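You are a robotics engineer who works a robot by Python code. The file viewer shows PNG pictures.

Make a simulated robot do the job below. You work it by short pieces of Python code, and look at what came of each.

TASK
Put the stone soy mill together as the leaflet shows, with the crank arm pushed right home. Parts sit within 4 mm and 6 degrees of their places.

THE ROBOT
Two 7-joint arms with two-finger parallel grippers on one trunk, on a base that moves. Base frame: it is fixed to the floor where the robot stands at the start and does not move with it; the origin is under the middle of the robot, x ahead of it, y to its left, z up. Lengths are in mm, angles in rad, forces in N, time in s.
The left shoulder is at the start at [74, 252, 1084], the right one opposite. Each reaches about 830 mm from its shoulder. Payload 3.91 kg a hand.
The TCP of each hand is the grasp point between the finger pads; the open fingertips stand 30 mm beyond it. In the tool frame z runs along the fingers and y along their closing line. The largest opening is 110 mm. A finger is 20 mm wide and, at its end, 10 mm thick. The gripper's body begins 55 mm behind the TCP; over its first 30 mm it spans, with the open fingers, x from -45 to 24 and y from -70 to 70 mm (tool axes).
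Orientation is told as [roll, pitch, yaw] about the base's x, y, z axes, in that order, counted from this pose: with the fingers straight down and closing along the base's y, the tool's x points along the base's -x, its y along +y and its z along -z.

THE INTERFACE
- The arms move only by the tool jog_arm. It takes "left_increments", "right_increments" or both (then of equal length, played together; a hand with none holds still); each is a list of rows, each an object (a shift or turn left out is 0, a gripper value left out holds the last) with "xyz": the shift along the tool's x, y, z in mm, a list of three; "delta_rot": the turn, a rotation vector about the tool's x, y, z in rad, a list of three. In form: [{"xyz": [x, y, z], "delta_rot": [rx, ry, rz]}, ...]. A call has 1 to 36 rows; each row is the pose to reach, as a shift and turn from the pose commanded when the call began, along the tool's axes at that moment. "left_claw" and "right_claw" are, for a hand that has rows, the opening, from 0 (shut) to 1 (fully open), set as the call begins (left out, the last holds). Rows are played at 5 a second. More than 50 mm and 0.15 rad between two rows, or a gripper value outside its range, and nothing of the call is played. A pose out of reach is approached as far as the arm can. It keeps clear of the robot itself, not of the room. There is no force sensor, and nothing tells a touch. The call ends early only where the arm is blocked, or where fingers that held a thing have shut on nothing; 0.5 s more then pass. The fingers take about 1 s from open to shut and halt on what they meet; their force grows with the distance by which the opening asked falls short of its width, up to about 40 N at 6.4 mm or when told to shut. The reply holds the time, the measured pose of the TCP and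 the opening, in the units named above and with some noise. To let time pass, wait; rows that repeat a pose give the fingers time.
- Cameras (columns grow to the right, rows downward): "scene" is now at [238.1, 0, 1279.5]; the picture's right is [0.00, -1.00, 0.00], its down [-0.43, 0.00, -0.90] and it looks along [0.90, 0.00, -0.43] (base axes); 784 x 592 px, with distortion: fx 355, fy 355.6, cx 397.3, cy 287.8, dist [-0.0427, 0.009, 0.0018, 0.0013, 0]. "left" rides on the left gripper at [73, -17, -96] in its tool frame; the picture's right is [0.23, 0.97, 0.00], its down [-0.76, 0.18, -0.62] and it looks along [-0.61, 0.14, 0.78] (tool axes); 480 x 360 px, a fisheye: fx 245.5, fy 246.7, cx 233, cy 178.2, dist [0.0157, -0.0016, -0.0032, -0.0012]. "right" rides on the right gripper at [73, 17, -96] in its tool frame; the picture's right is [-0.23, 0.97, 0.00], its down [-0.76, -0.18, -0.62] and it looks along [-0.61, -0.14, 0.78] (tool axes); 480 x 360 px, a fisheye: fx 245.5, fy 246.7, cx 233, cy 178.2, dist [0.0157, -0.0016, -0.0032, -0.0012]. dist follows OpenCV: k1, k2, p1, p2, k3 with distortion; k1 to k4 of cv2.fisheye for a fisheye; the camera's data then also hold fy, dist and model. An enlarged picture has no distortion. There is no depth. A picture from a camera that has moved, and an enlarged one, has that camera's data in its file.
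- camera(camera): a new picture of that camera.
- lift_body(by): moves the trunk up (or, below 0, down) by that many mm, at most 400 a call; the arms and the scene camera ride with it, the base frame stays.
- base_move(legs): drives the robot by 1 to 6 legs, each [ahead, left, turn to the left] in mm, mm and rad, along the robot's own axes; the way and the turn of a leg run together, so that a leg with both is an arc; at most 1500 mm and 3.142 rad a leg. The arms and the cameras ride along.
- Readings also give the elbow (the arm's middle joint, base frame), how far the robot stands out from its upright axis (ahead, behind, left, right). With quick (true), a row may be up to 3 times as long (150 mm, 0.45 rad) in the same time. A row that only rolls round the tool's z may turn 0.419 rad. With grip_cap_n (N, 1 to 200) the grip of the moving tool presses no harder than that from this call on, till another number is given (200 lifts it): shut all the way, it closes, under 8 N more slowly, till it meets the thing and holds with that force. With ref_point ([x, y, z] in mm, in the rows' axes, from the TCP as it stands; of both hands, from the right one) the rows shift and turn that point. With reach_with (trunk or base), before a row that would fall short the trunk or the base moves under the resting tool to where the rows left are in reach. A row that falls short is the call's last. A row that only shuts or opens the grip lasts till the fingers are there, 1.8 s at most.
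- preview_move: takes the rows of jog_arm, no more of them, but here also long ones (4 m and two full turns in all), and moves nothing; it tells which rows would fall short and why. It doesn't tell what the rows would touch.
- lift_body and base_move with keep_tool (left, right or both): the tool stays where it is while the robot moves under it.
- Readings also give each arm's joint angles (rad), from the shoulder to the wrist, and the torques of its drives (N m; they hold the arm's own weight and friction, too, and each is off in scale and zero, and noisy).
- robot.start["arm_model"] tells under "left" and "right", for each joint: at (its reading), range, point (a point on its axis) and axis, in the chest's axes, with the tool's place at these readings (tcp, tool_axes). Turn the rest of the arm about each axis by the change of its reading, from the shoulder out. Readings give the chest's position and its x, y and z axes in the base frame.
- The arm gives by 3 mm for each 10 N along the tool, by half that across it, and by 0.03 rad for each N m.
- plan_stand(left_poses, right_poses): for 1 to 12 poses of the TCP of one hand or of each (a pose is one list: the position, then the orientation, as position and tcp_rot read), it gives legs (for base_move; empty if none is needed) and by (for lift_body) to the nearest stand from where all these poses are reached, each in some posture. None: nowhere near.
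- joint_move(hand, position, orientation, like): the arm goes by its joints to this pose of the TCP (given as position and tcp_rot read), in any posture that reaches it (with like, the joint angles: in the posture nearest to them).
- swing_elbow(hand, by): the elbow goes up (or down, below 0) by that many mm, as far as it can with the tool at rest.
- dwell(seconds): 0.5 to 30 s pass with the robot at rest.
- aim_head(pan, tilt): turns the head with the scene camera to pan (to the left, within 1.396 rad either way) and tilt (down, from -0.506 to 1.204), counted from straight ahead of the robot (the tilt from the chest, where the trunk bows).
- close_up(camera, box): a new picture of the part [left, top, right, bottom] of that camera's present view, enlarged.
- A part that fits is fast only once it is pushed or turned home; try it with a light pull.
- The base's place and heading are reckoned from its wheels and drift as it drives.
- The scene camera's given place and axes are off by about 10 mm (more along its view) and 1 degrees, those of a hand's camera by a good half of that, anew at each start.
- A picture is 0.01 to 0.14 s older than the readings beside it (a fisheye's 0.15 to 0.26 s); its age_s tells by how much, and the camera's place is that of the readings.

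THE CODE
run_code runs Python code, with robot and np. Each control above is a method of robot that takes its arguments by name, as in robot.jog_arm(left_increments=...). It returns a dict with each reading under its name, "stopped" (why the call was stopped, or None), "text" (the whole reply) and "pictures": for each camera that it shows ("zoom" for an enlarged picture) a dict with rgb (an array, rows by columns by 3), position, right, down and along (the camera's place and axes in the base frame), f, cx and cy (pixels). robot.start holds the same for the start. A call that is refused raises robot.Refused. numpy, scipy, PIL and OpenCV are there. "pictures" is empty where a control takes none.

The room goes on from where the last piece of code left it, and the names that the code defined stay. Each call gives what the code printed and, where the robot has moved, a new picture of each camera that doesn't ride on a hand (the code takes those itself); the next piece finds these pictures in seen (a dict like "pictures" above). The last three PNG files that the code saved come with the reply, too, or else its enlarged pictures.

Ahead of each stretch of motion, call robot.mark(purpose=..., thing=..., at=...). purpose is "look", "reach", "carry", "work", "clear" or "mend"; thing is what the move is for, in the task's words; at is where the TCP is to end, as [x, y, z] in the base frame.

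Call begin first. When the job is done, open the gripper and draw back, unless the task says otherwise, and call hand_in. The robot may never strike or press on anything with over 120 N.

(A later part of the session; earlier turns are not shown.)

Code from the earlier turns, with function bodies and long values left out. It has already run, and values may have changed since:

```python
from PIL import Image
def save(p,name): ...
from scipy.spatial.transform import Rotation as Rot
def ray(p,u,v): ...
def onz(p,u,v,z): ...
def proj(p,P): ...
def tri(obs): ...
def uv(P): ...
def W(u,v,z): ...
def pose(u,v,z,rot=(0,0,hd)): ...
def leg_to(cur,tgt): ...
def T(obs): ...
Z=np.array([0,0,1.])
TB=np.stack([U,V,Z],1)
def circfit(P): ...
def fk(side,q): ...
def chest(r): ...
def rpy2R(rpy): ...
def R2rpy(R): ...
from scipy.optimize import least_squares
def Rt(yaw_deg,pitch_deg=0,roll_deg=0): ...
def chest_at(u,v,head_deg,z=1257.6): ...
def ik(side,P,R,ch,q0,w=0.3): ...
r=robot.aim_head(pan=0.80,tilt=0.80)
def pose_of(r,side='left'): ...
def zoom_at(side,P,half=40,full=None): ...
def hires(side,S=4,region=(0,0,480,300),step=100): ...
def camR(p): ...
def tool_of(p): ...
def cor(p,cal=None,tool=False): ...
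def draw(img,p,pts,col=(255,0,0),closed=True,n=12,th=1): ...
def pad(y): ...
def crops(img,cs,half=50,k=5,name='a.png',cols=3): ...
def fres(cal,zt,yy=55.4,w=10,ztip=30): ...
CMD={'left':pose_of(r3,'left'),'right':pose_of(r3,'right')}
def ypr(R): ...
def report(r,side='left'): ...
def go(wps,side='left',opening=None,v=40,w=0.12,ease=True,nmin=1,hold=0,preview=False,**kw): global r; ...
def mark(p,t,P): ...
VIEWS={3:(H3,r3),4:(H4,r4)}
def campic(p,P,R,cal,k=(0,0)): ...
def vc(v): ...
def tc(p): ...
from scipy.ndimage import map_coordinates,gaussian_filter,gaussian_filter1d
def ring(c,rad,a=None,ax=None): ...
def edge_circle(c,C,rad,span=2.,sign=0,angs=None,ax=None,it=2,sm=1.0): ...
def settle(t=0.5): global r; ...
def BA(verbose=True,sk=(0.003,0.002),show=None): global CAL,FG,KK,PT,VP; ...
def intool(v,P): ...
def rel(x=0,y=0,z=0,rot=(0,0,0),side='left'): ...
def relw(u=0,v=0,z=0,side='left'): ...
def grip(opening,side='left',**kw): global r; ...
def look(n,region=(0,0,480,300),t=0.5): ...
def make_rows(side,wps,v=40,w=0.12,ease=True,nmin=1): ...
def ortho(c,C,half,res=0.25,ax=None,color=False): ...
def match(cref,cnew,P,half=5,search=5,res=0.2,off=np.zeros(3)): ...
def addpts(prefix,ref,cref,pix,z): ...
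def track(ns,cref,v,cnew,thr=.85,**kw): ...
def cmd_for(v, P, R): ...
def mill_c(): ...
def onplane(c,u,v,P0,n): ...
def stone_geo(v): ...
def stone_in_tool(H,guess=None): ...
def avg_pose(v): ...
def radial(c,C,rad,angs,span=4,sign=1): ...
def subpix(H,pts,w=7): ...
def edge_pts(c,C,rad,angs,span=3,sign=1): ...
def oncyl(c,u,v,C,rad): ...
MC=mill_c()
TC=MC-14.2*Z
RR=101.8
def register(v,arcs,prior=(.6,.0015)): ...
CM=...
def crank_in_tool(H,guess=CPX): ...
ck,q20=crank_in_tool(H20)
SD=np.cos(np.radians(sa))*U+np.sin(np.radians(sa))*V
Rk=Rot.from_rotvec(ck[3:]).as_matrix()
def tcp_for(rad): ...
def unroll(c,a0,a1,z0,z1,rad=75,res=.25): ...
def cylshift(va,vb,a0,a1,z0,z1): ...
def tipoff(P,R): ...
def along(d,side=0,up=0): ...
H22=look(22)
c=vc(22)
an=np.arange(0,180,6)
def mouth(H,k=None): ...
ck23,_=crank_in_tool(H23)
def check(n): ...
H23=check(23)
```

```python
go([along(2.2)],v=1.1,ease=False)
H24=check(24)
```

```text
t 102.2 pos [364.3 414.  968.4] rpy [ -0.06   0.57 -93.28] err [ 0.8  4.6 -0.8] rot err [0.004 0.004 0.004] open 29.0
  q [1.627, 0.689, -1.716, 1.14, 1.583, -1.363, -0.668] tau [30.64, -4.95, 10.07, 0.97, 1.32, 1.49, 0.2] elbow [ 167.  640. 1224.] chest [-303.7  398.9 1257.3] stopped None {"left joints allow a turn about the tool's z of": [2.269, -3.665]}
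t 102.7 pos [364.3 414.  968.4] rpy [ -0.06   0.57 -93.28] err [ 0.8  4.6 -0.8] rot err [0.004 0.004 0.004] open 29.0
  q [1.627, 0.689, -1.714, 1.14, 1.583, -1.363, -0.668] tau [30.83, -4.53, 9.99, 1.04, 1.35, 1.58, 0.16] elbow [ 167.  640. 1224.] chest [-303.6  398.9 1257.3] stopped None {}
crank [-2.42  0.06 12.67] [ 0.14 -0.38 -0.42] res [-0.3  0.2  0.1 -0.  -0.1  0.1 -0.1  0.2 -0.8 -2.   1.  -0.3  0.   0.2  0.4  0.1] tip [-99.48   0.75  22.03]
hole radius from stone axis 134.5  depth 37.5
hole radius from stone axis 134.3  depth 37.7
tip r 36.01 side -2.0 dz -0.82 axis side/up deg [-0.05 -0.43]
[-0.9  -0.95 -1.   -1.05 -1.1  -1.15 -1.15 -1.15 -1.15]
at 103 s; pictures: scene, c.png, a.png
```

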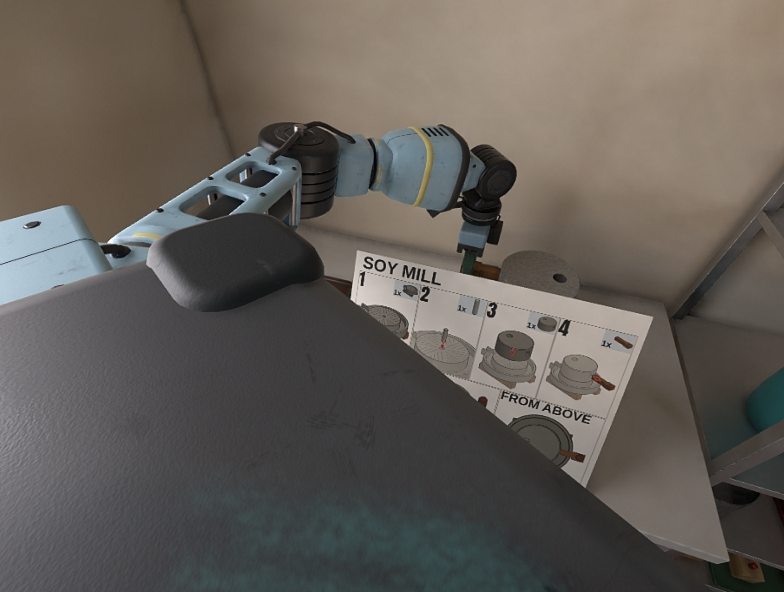

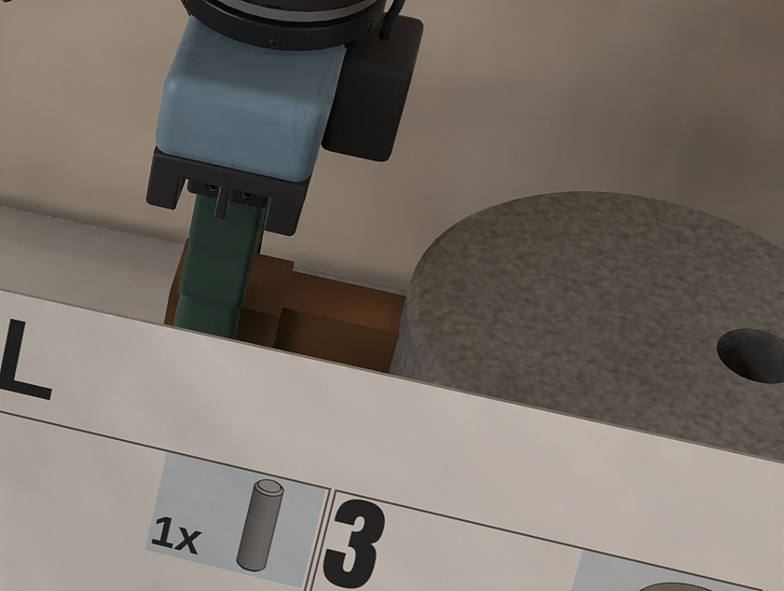

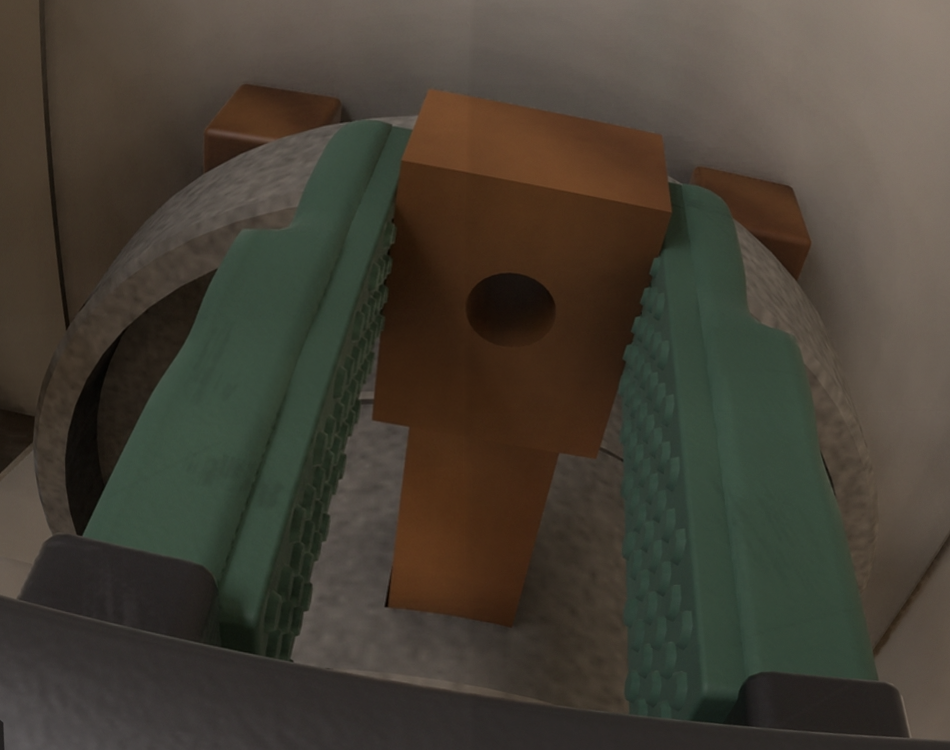

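```python
def wrench(rd,ref):
    q=rd['left_joint angles'];p,R,pts,axs=fk('left',q);cp,cR=chest(rd)
    J=np.array([np.r_[np.cross(a,(p-o)/1000),a] for a,o in zip(axs,pts)])
    w=np.linalg.lstsq(J,np.array(rd['left_joint torques'])-np.array(ref['left_joint torques']),rcond=None)[0]
    print('force',(TB.T@cR@w[:3]).round(1),'moment',(TB.T@cR@w[3:]).round(2))
wrench(VIEWS[24][1],VIEWS[22][1])
go([along(6.5)],v=2.2,ease=False)
H25=check(25);wrench(r,VIEWS[22][1])
```

```text
force [  3.2 -10.4  -3.5] moment [0.12 0.9  0.19]
t 103.4 pos [364.5 413.7 968.2] rpy [ -0.17   0.92 -93.22] err [ 1.3 10.7 -1. ] rot err [0.01  0.005 0.005] open 29.1
  q [1.627, 0.681, -1.714, 1.129, 1.581, -1.37, -0.667] tau [32.09, -9.71, 11.67, 2.91, 2.57, 2.69, 0.25] elbow [ 165.  637. 1225.] chest [-303.8  399.2 1257.5] stopped None {"left joints allow a turn about the tool's z of": [2.269, -3.665]}
t 103.9 pos [362.5 413.8 967.2] rpy [ -0.17   1.03 -93.22] err [-0.7 10.8 -2. ] rot err [0.012 0.005 0.005] open 29.0
  q [1.627, 0.681, -1.716, 1.131, 1.58, -1.372, -0.665] tau [32.14, -9.99, 12.04, 2.59, 2.81, 2.79, 0.18] elbow [ 165.  637. 1225.] chest [-303.7  399.1 1257.4] stopped None {}
crank [-2.15  0.06 12.53] [ 0.01 -0.8  -0.26] res [-0.1  0.1  0.1  0.  -0.2  0.4  0.2  0.3 -1.3 -1.8  0.9 -0.3 -0.3  0.1  0.3 -0. ] tip [-99.28   0.49  21.18]
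hole radius from stone axis 135.25  depth 36.75
hole radius from stone axis 134.5  depth 37.5
tip r 36.21 side -0.47 dz -2.4 axis side/up deg [-0.16 -0.86]
[0.95 1.   1.   1.   1.   0.9  0.9  0.8  0.75]
force [  7.4 -22.   -3.7] moment [0.66 2.15 0.24]
at 104 s; pictures: scene, c.png, a.png
```

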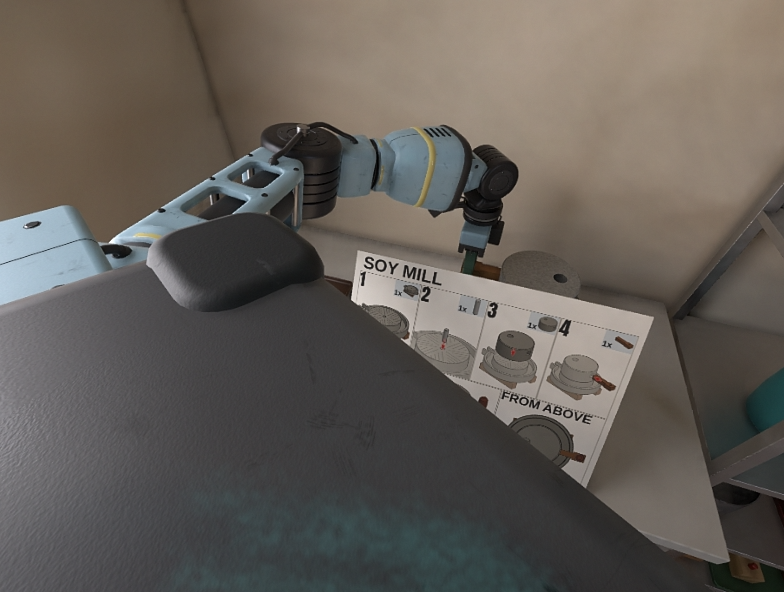

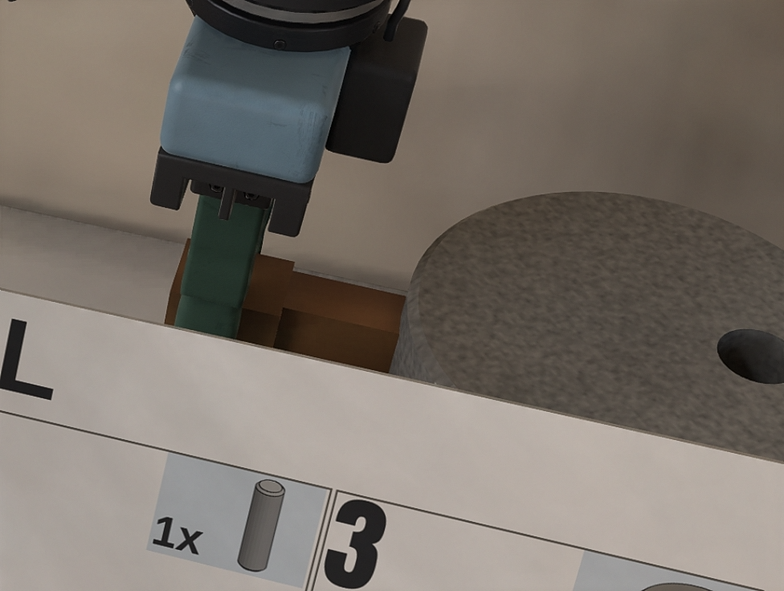

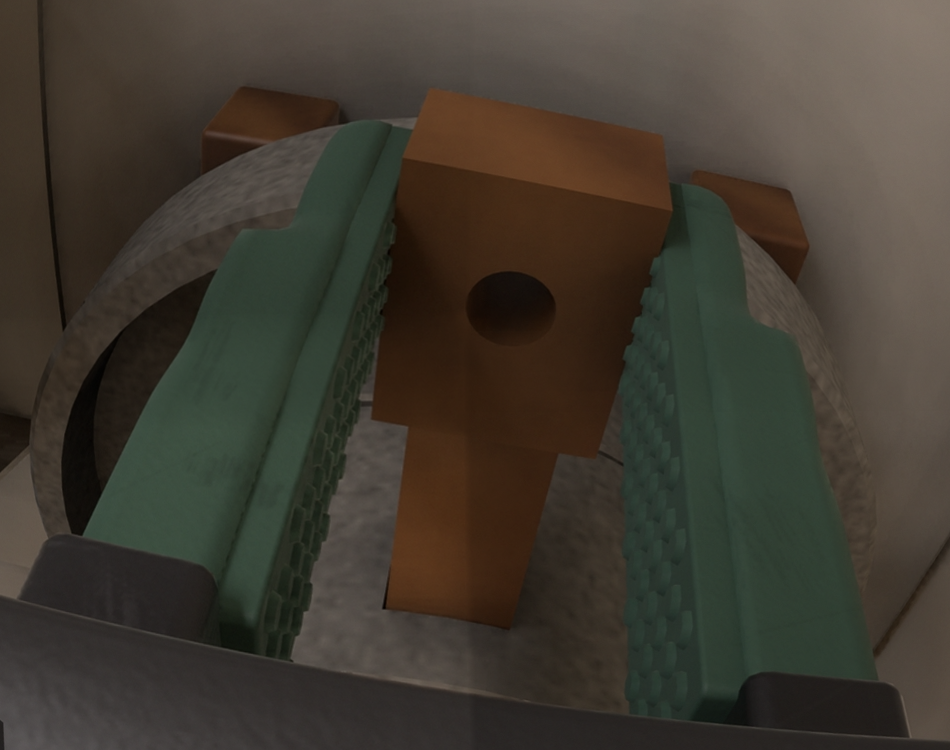

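```python
go([along(-13.6,0,-0.5)],v=3.5,ease=False)
H26=check(26);wrench(r,VIEWS[22][1])
```

```text
t 105.1 pos [362.8 416.1 966.6] rpy [ -0.06   0.34 -93.33] err [-1.1 -0.4 -2.1] rot err [0.    0.004 0.003] open 29.0
  q [1.646, 0.698, -1.749, 1.154, 1.604, -1.344, -0.663] tau [29.19, 0.91, 7.88, -0.83, 0.11, -0.05, -0.2] elbow [ 166.  641. 1228.] chest [-302.3  396.6 1257.7] stopped None {"left joints allow a turn about the tool's z of": [2.269, -3.665]}
t 105.6 pos [364.5 415.5 967.1] rpy [  0.     0.34 -93.22] err [ 0.6 -1.  -1.6] rot err [0.    0.003 0.004] open 29.0
  q [1.644, 0.7, -1.747, 1.155, 1.604, -1.342, -0.665] tau [28.5, 0.96, 7.36, -0.43, 0.01, -0.04, -0.09] elbow [ 167.  643. 1228.] chest [-302.3  396.8 1257.7] stopped None {}
crank [-2.22  0.09 12.7 ] [ 0.28 -0.66 -0.23] res [-0.1 -0.1  0.2  0.3 -1.1  3.8 -0.4 -0.5 -1.  -1.5  0.3 -0.2  1.6  0.4  0.6 -0. ] tip [-99.33   0.43  21.58]
hole radius from stone axis 136.85  depth 35.15
hole radius from stone axis 136.45  depth 35.55
tip r 37.62 side -2.2 dz -1.67 axis side/up deg [-0.19 -0.2 ]
[-0.75 -0.9  -1.   -1.2  -1.3  -1.4  -1.5  -1.55 -1.65]
force [-0.1  1.3 -4.5] moment [-0.22  0.2  -0.07]
at 106 s; pictures: scene, c.png, a.png
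```

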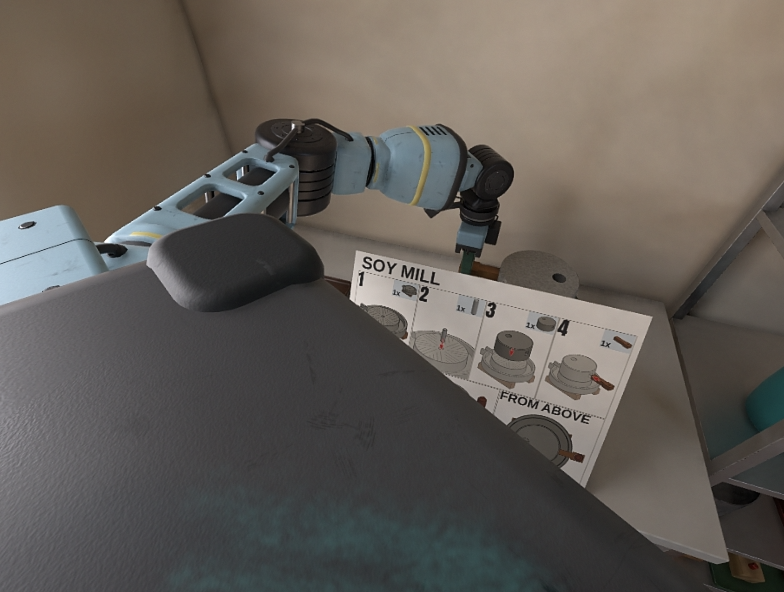

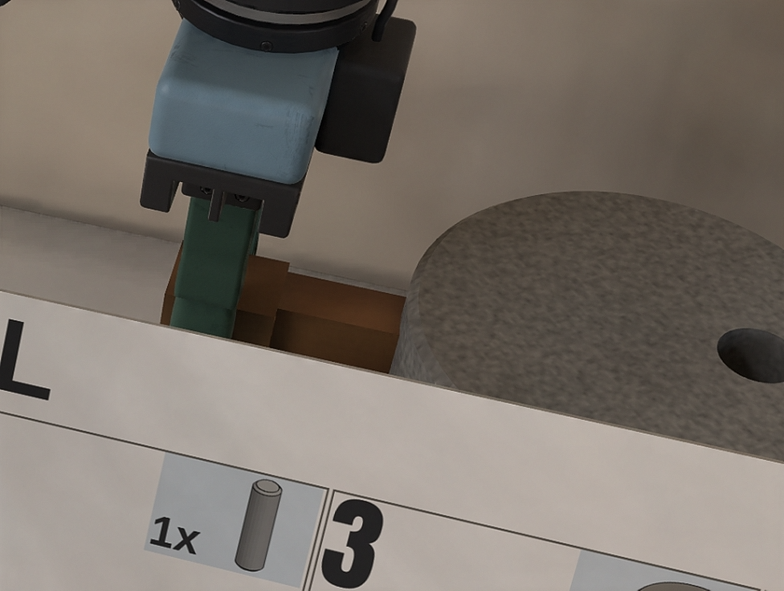

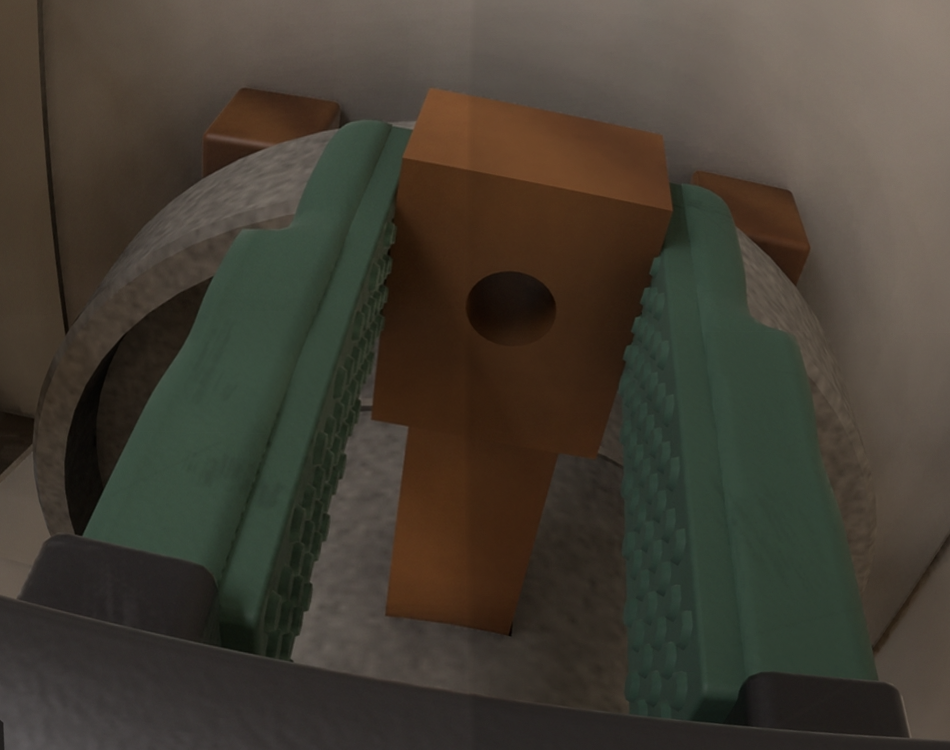

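```python
mark('work','crank arm',tcp_for(37))
go([along(-42,0,-0.5)],v=12)
tipoff(*pose_of(r))
```

```text
t 107.0 pos [364.7 458.3 967.1] rpy [ -0.11   0.17 -93.33] err [-1.3 -0.2 -1.1] rot err [-0.003  0.005  0.003] open 29.0
  q [1.639, 0.808, -1.737, 1.227, 1.592, -1.34, -0.703] tau [26.84, 0.59, 7.71, -0.2, -0.12, 0.09, -0.1] elbow [ 162.  678. 1229.] chest [-302.5  396.9 1257.7] stopped None {"left joints allow a turn about the tool's z of": [2.269, -3.665]}
tip r 79.78 side 0.27 dz -1.1 axis side/up deg [-0.02  0.  ]
at 107 s; pictures: scene
```

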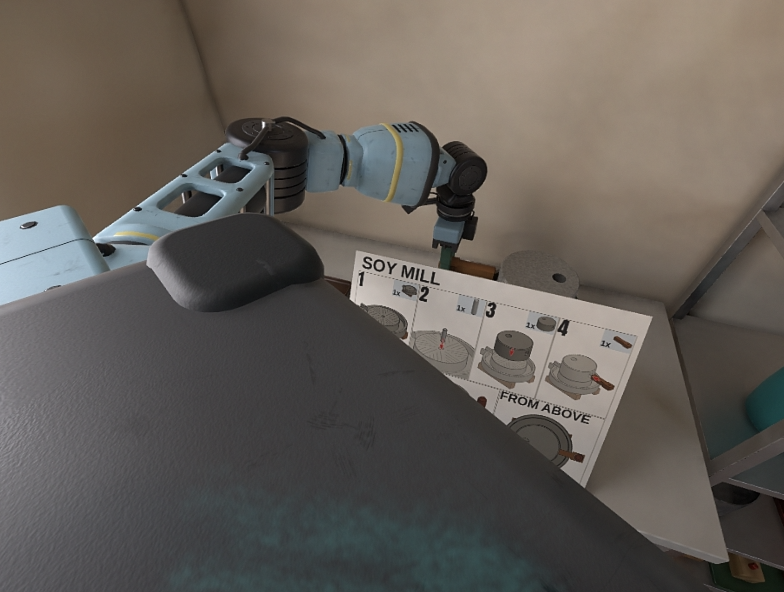

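```python
go([along(10,-0.4,0)+(4,),along(45,-0.2,0)+(8,)],ease=False)
lag=(pose_of(r)[0]-CMD['left'][0])@SD;print('lag',lag)
if lag<3:
    go([along(17,1.2,0)],v=4,ease=False)
    H27=check(27);wrench(r,VIEWS[22][1])
```

```text
t 108.8 pos [364.6 414.2 967.5] rpy [ -0.23   0.46 -93.39] err [ 0.6  0.7 -0.7] rot err [0.002 0.007 0.002] open 29.0
  q [1.63, 0.696, -1.719, 1.15, 1.587, -1.358, -0.665] tau [28.36, -1.01, 7.96, -0.39, 0.28, 0.31, -0.14] elbow [ 168.  643. 1227.] chest [-302.4  396.8 1257.7] stopped None {"left joints allow a turn about the tool's z of": [2.269, -3.665]}
lag 0.6893098677352815
t 110.3 pos [364.  411.  966.7] rpy [ -0.29   1.66 -92.93] err [ 2.1 14.4 -1.5] rot err [0.023 0.007 0.01 ] open 29.1
  q [1.627, 0.663, -1.719, 1.121, 1.574, -1.377, -0.653] tau [32.18, -11.28, 13.37, 3.85, 3.75, 3.34, 0.11] elbow [ 167.  634. 1222.] chest [-303.1  400.  1255.7] stopped None {"left joints allow a turn about the tool's z of": [2.269, -3.665]}
t 110.8 pos [364.1 410.9 966.7] rpy [ -0.29   1.66 -92.93] err [ 2.2 14.3 -1.5] rot err [0.023 0.007 0.01 ] open 29.0
  q [1.627, 0.663, -1.719, 1.121, 1.574, -1.377, -0.653] tau [32.2, -11.91, 12.84, 3.68, 3.72, 3.23, 0.1] elbow [ 167.  634. 1222.] chest [-303.1  400.3 1255.7] stopped None {}
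crank [-2.45  0.01 12.78] [ 0.14  0.19 -0.18] res [-0.   0.4  0.2 -0.4  0.7  0.6 -0.6 -1.3  0.1 -0.3 -0.7  1.8 -0.4 -0.4  1.4  0.2] tip [-99.41   0.29  23.1 ]
hole radius from stone axis 137.65  depth 34.35
hole radius from stone axis 138.35  depth 33.65
tip r 32.24 side -2.58 dz -5.04 axis side/up deg [-0.5  -1.49]
[-3.   -2.9  -2.75 -2.65 -2.45 -2.25 -2.05 -1.75 -1.5 ]
force [  6.  -24.9  -3.6] moment [0.41 2.42 0.19]
at 111 s; pictures: scene, c.png, a.png
```

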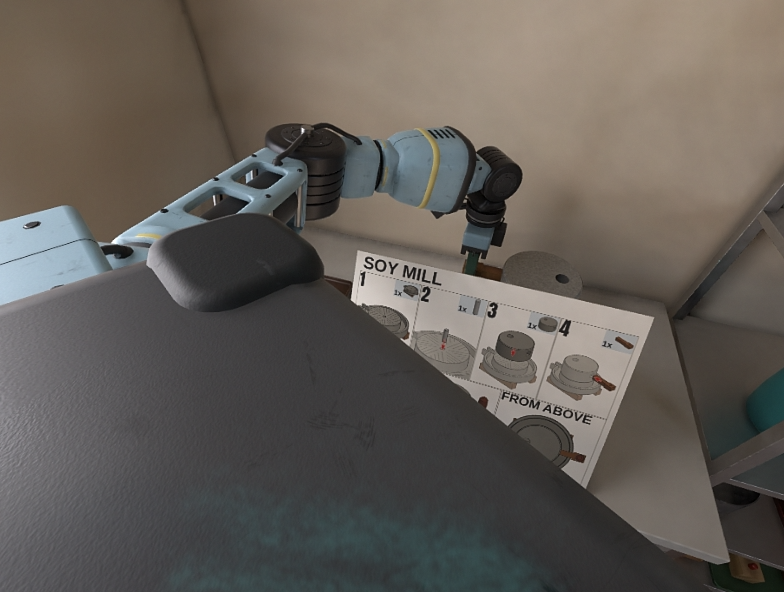

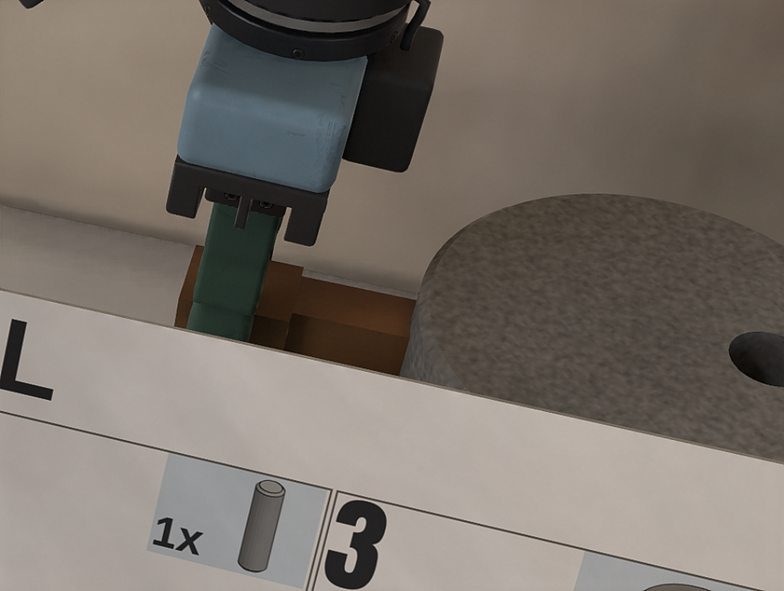

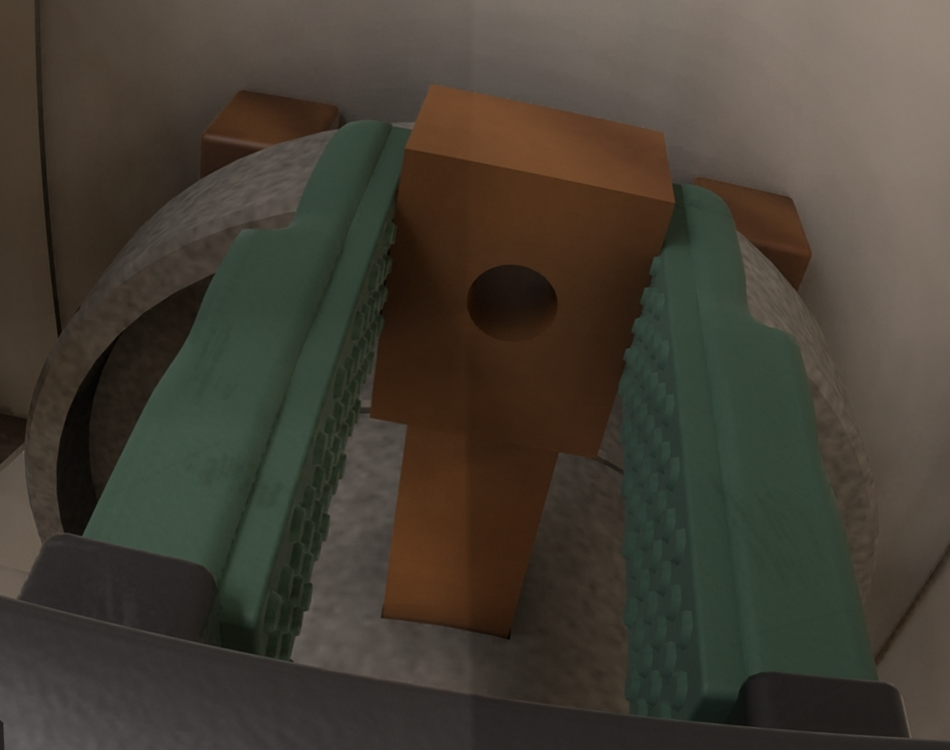

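```python
XM=np.array(list(CM.values()),float)
def crank_fit(z,k0):
    # edge-based fit of the crank arm's outline (orange against the rest)
    ct=tc(z);g=z['rgb'].astype(np.float32);o=gaussian_filter((g[...,0]-g[...,1])/(g.sum(2)+1),.8);l=gaussian_filter(g.mean(2),.8)
    E=[((17,-14,20),(17,14,20),o),((17,15,1),(17,15,19),o),((17,-15,1),(17,-15,19),o),((16,15,0),(-20,15,0),o),((16,-15,0),(-20,-15,0),o),((-23,10,0),(-55,10,0),o),((-23,-10,0),(-55,-10,0),o),((-21,11,0),(-21,14,0),o),((-21,-11,0),(-21,-14,0),o),((17,-14,0),(17,14,0),l)]
    k=np.array(k0,float)
    for rng in(9,4,2):
        X=[];Q=[];N=[]
        for a,b,im in E:
            P=np.linspace(a,b,14);q=proj(ct,k[:3]+Rot.from_rotvec(k[3:]).apply(P));t=q[-1]-q[0];n=np.array([-t[1],t[0]])/np.linalg.norm(t);ss=np.arange(-rng,rng+.01,.1)
            for p_,q_ in zip(P,q):
                pts=q_+ss[:,None]*n;d=np.abs(gaussian_filter1d(map_coordinates(im,[pts[:,1],pts[:,0]],order=1),5,order=1,mode='nearest'));X.append(p_);Q.append(pts[np.argmax(d)]);N.append(n)
        X,Q,N=map(np.array,(X,Q,N))
        s=least_squares(lambda x:((proj(ct,x[:3]+Rot.from_rotvec(x[3:]).apply(X))-Q)*N).sum(1),k,x_scale=[1,1,1,.01,.01,.01],loss='cauchy',f_scale=.5);k=s.x
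    print('crank',k[:3].round(2),np.degrees(k[3:]).round(2),'res',np.median(np.abs(s.fun)).round(2));return k
for H in(H22,H24,H25,H26,H27):
    k=crank_fit(H,ck);mouth(H,k)
k27=k
def check(n,k0):
    rr=settle();H=hires('left',region=(80,70,320,290),step=120);VIEWS[n]=(H,rr)
    k=crank_fit(H,k0);mouth(H,k)
    VP[n]=avg_pose(n);print(radial(vc(n),TC,RR,np.arange(126,175,6),span=6))
    zS=zoom_at('scene',MC+SD*90+Z*50,50);save(zS,'c.png')
    Image.fromarray(H['rgb'][350:1100,330:1280]).save('a.png');wrench(rr,VIEWS[22][1]);return H,k
go([along(-16.5,-1.0,0)],v=4,ease=False)
H28,k28=check(28,k27)
```

```text
crank [-2.45  0.06 12.61] [-0.01  0.04 -0.51] res 0.11
hole radius from stone axis 135.65  depth 36.35
crank [-2.46  0.02 12.66] [-0.14  0.04 -0.59] res 0.18
hole radius from stone axis 134.8  depth 37.2
crank [-2.24 -0.01 12.61] [-0.19 -0.49 -0.33] res 0.19
hole radius from stone axis 134.9  depth 37.1
crank [-2.22  0.   12.59] [-0.16 -0.46 -0.34] res 0.2
hole radius from stone axis 136.6  depth 35.4
crank [-1.34 -0.   12.49] [-0.12 -2.18 -0.03] res 0.17
hole radius from stone axis 135.65  depth 36.35
t 112.1 pos [363.9 410.8 967.1] rpy [ -0.11   0.74 -93.22] err [ 0.2 -2.3 -1.1] rot err [0.007 0.005 0.005] open 29.1
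  q [1.642, 0.684, -1.747, 1.141, 1.6, -1.349, -0.661] tau [30.49, 1.47, 8.33, -0.97, 0.13, -0.01, -0.19] elbow [ 165.  637. 1228.] chest [-302.6  395.5 1257.9] stopped None {"left joints allow a turn about the tool's z of": [2.269, -3.665]}
t 112.6 pos [362.9 412.1 965.7] rpy [ -0.06   0.74 -93.28] err [-0.8 -1.  -2.5] rot err [0.007 0.004 0.004] open 29.0
  q [1.641, 0.684, -1.747, 1.141, 1.6, -1.349, -0.663] tau [30.95, 1.46, 8.13, -0.76, -0.1, 0.05, -0.01] elbow [ 167.  638. 1229.] chest [-302.8  395.9 1257.9] stopped None {}
crank [-1.51  0.03 12.57] [-0.07 -1.11 -0.42] res 0.19
hole radius from stone axis 136.45  depth 35.55
[-2.475 -2.325 -2.175 -2.1   -1.95  -1.8   -1.575 -1.35  -1.2  ]
force [-0.3  2.1 -0.4] moment [-0.19 -0.06  0.01]
at 113 s; pictures: scene, c.png, a.png
```

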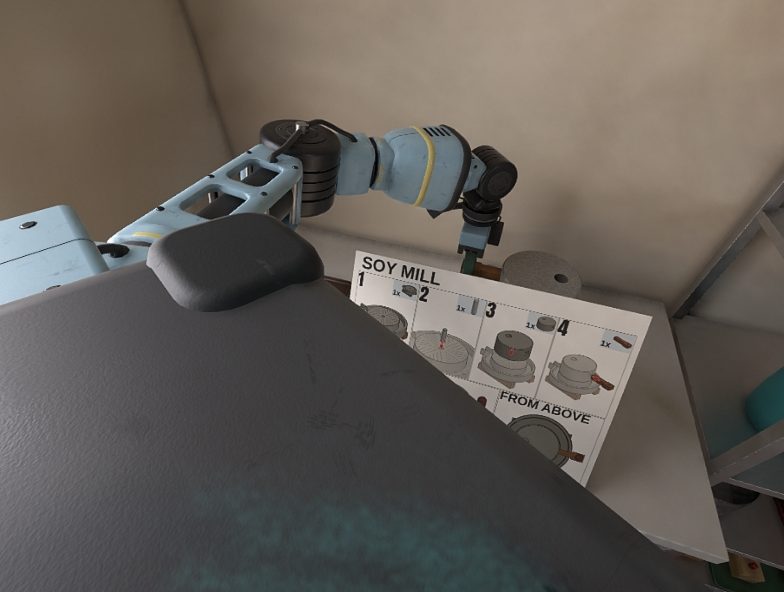

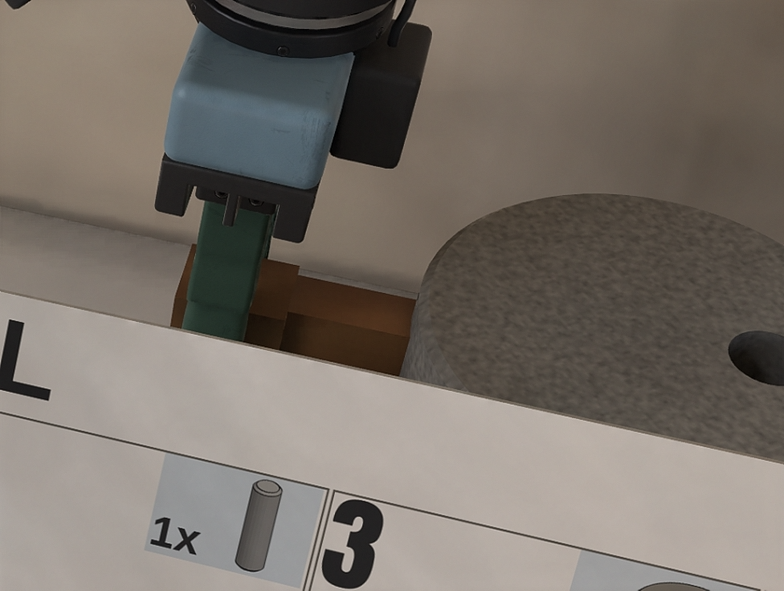

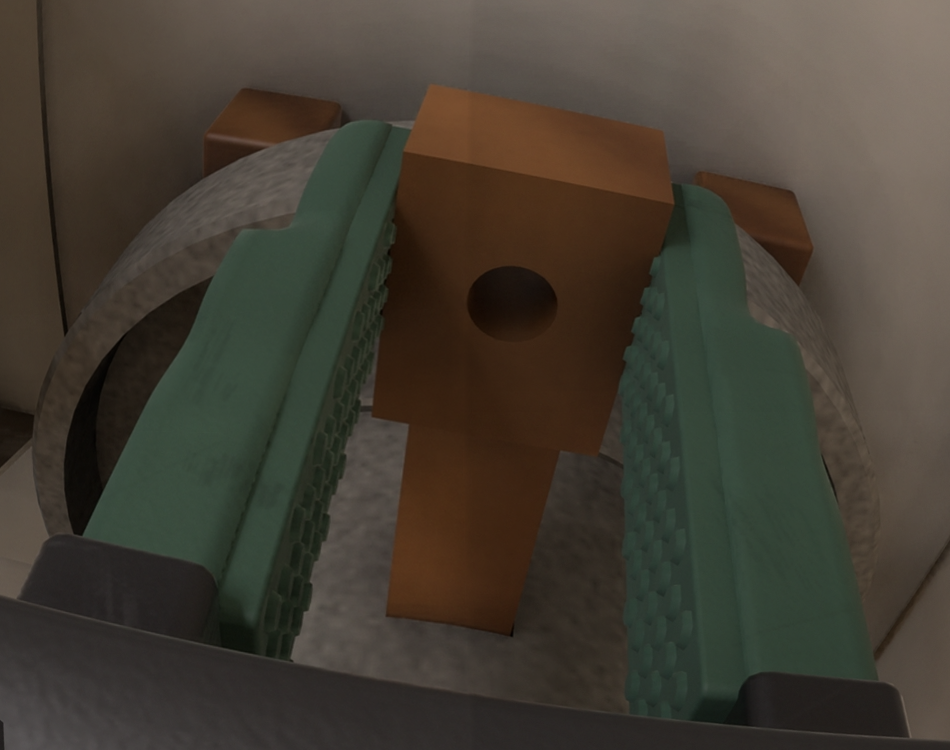

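```python
go([along(-2.2,0,0)],v=1.1,ease=False)
H29,k29=check(29,k28)
```

```text
t 113.3 pos [362.7 414.1 966.1] rpy [ -0.06   0.74 -93.28] err [-1.2 -1.1 -2.1] rot err [0.007 0.004 0.004] open 29.0
  q [1.641, 0.691, -1.745, 1.143, 1.6, -1.347, -0.667] tau [30.79, 1.42, 8.38, -1.21, -0.01, 0.04, -0.12] elbow [ 169.  642. 1228.] chest [-302.8  395.9 1257.9] stopped None {"left joints allow a turn about the tool's z of": [2.269, -3.665]}
t 113.8 pos [362.7 414.2 966.1] rpy [ -0.06   0.74 -93.28] err [-1.1 -1.  -2.1] rot err [0.007 0.004 0.004] open 29.0
  q [1.641, 0.691, -1.745, 1.143, 1.6, -1.347, -0.667] tau [31.09, 1.25, 8.33, -0.75, -0.05, 0.09, -0.07] elbow [ 167.  638. 1226.] chest [-302.8  396.  1257.9] stopped None {}
crank [-1.47  0.03 12.46] [ 0.11 -1.12 -0.41] res 0.22
hole radius from stone axis 139.15  depth 32.85
[-2.475 -2.25  -2.1   -1.95  -1.725 -1.5   -1.275 -0.975 -0.75 ]
force [ 0.5  1.5 -0.3] moment [-0.18  0.11 -0.05]
at 114 s; pictures: scene, c.png, a.png
```

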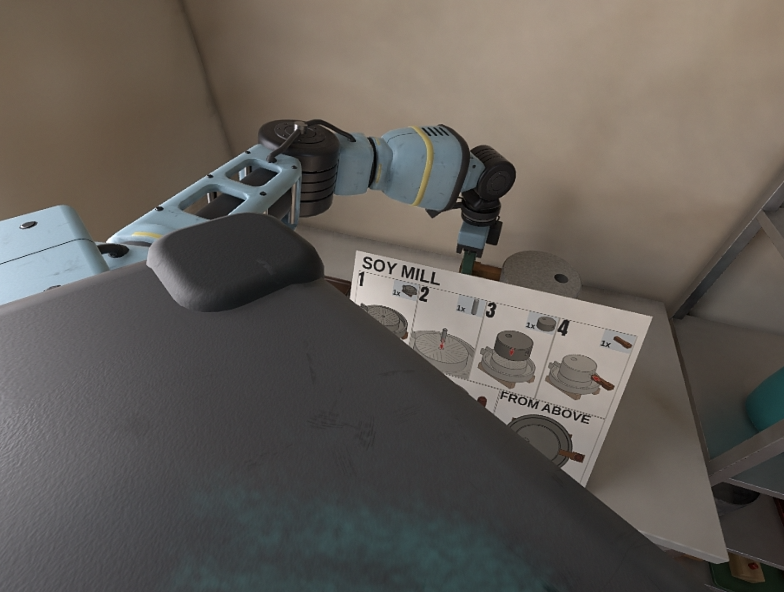

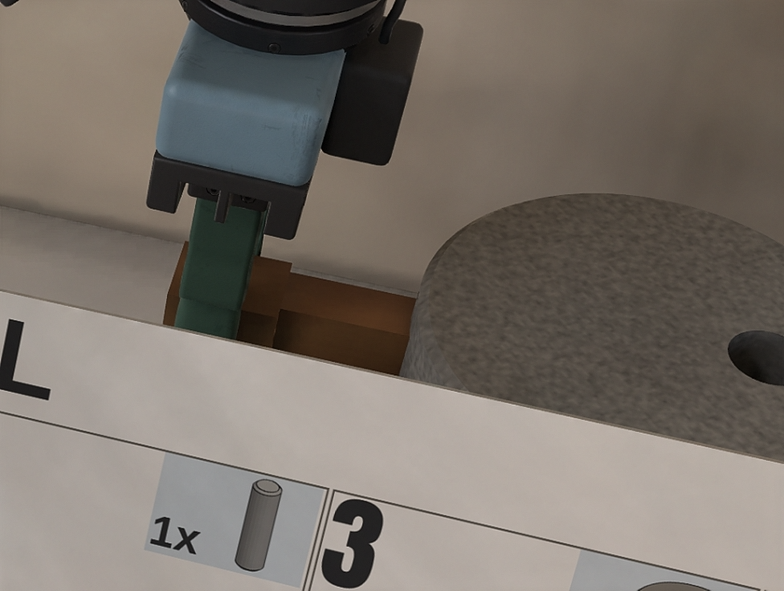

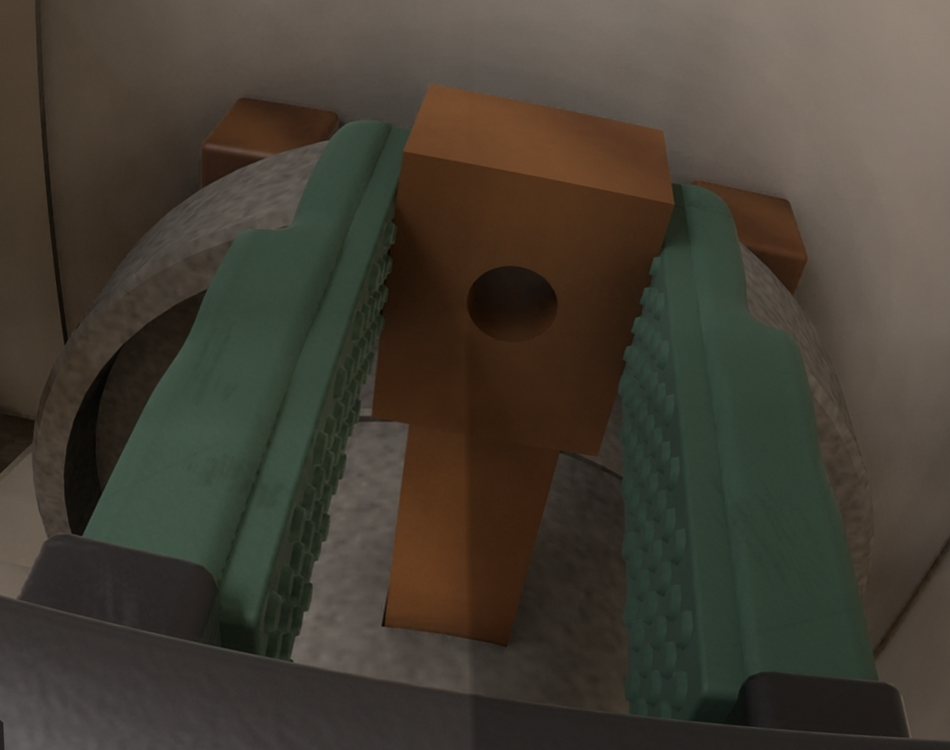

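```python
go([along(8.0,0,0)],v=2.7,ease=False)
H30,k30=check(30,k29)
```

```text
t 114.6 pos [364.2 410.9 967.1] rpy [ -0.06   0.86 -93.33] err [ 0.7  3.7 -1.1] rot err [0.009 0.004 0.003] open 29.0
  q [1.639, 0.674, -1.742, 1.129, 1.599, -1.353, -0.667] tau [32.18, -2.57, 9.08, 0.46, 0.63, 0.99, 0.07] elbow [ 168.  634. 1224.] chest [-303.2  397.7 1257.2] stopped None {"left joints allow a turn about the tool's z of": [2.269, -3.665]}
t 115.1 pos [364.3 410.9 967.1] rpy [ -0.06   0.86 -93.45] err [ 0.9  3.7 -1.1] rot err [0.009 0.004 0.001] open 29.0
  q [1.639, 0.674, -1.742, 1.129, 1.599, -1.353, -0.668] tau [30.27, -3.76, 9.84, 0.03, 0.89, 1.38, 0.08] elbow [ 168.  634. 1224.] chest [-303.3  397.6 1257.2] stopped None {}
crank [-1.52  0.03 12.58] [-0.07 -1.08 -0.41] res 0.19
hole radius from stone axis 135.25  depth 36.75
[-2.325 -2.25  -2.175 -2.1   -2.025 -1.875 -1.8   -1.65  -1.5  ]
force [  8.  -10.8  -5.1] moment [0.42 1.63 0.12]
at 115 s; pictures: scene, c.png, a.png
```

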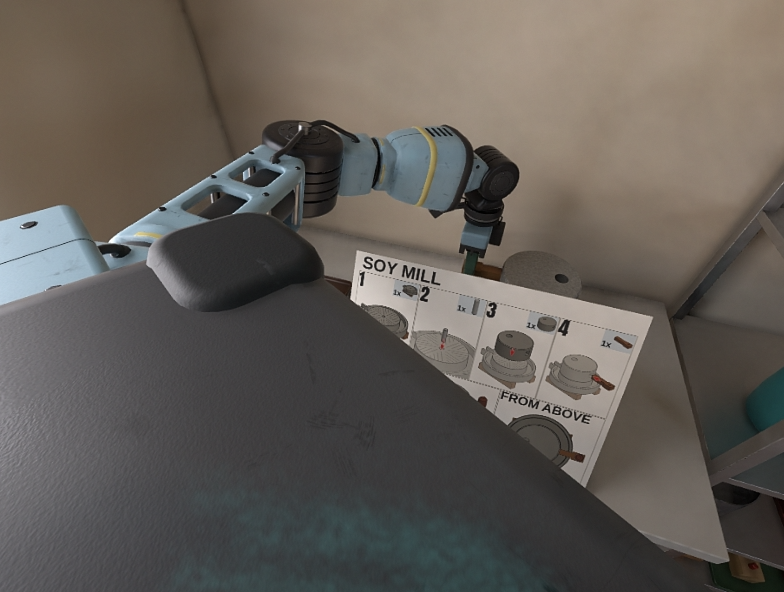

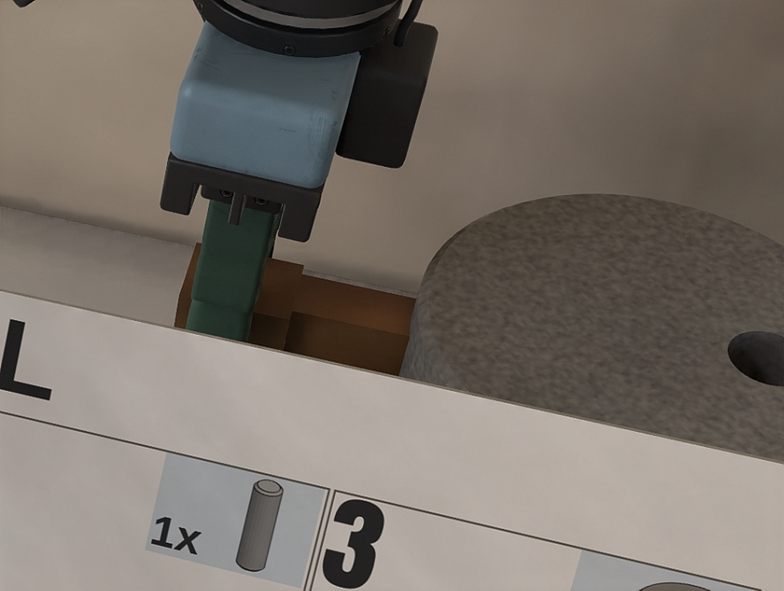

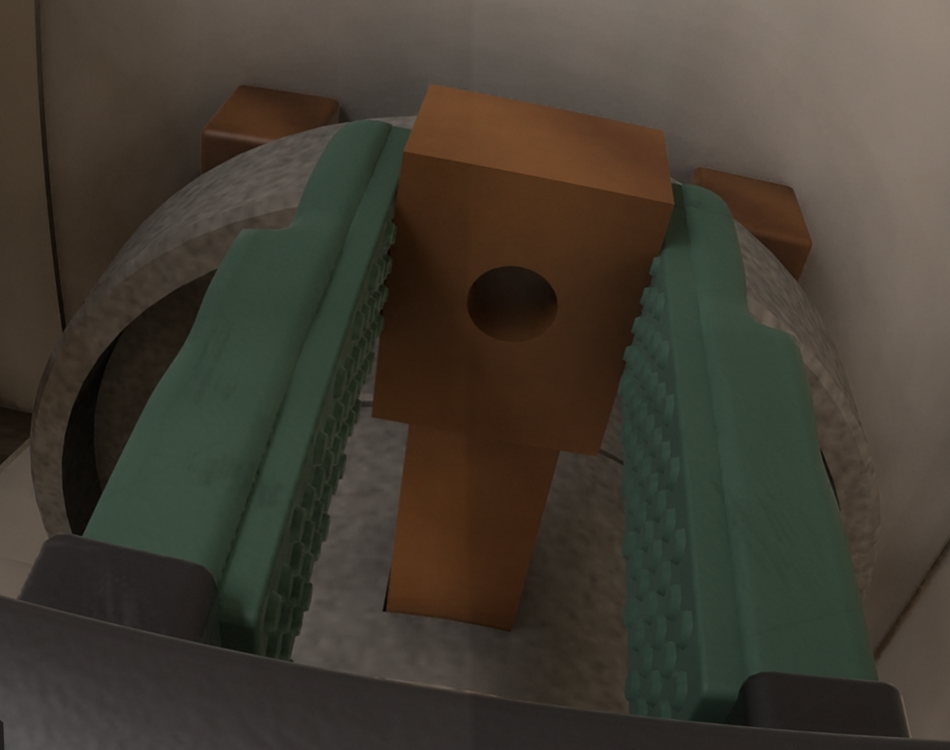

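```python
mark('clear','crank arm',relw(z=45)[0])
grip(50)
H31=hires('left',region=(80,70,320,290),step=120);VIEWS[31]=(H31,r)
k31=crank_fit(H31,k30+[3,0,0,0,0,0]);mouth(H31,k31)
Image.fromarray(H31['rgb'][350:1100,330:1280]).save('b.png')
HT=PT['hand']
mark('reach','handle',HT-Z*13)
wp=[relw(0,2,38)+(20,),(W(335,580,1025),Rt(-75)),(HT+Z*72,Rt(-55),32)]
go(wp)
H32=look(32);save(H32,'a.png')
```

```text
t 115.8 pos [364.5 407.5 967.2] rpy [  0.11   0.34 -93.45] err [ 1.1  0.3 -1. ] rot err [-0.     0.001  0.001] open 50.2
  q [1.639, 0.672, -1.738, 1.131, 1.6, -1.347, -0.667] tau [28.19, 0.68, 7.02, -0.25, -0.08, 0.14, -0.04] elbow [ 171.  634. 1223.] chest [-303.3  397.1 1257.2] stopped None {"left joints allow a turn about the tool's z of": [2.269, -3.665]}
crank [ 0.7  -0.15 13.07] [ 2.29  0.2  -0.64] res 0.55
hole radius from stone axis 133.35  depth 38.65
t 119.3 pos [284.9 741.1 999. ] rpy [ -0.11   0.17 -54.83] err [-0.9 -1.4 -0.7] rot err [0.001 0.003 0.003] open 50.2
  q [1.662, 1.583, -1.709, 1.674, 1.553, -1.375, -0.358] tau [11.17, 0.91, 8.25, -0.57, -0.09, 0.1, -0.11] elbow [  20.  889. 1249.] chest [-302.6  397.1 1256.4] stopped None {"left joints allow a turn about the tool's z of": [2.618, -3.316]}
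t 119.8 pos [284.9 741.4 998.8] rpy [ -0.11   0.17 -54.83] err [-0.9 -1.  -0.9] rot err [0.001 0.003 0.003] open 50.2
  q [1.662, 1.583, -1.709, 1.674, 1.553, -1.375, -0.36] tau [11.93, 0.46, 8.29, -0.21, -0.08, 0.0, -0.06] elbow [  20.  889. 1249.] chest [-302.6  397.1 1256.4] stopped None {}
at 120 s; pictures: scene, b.png, a.png
```

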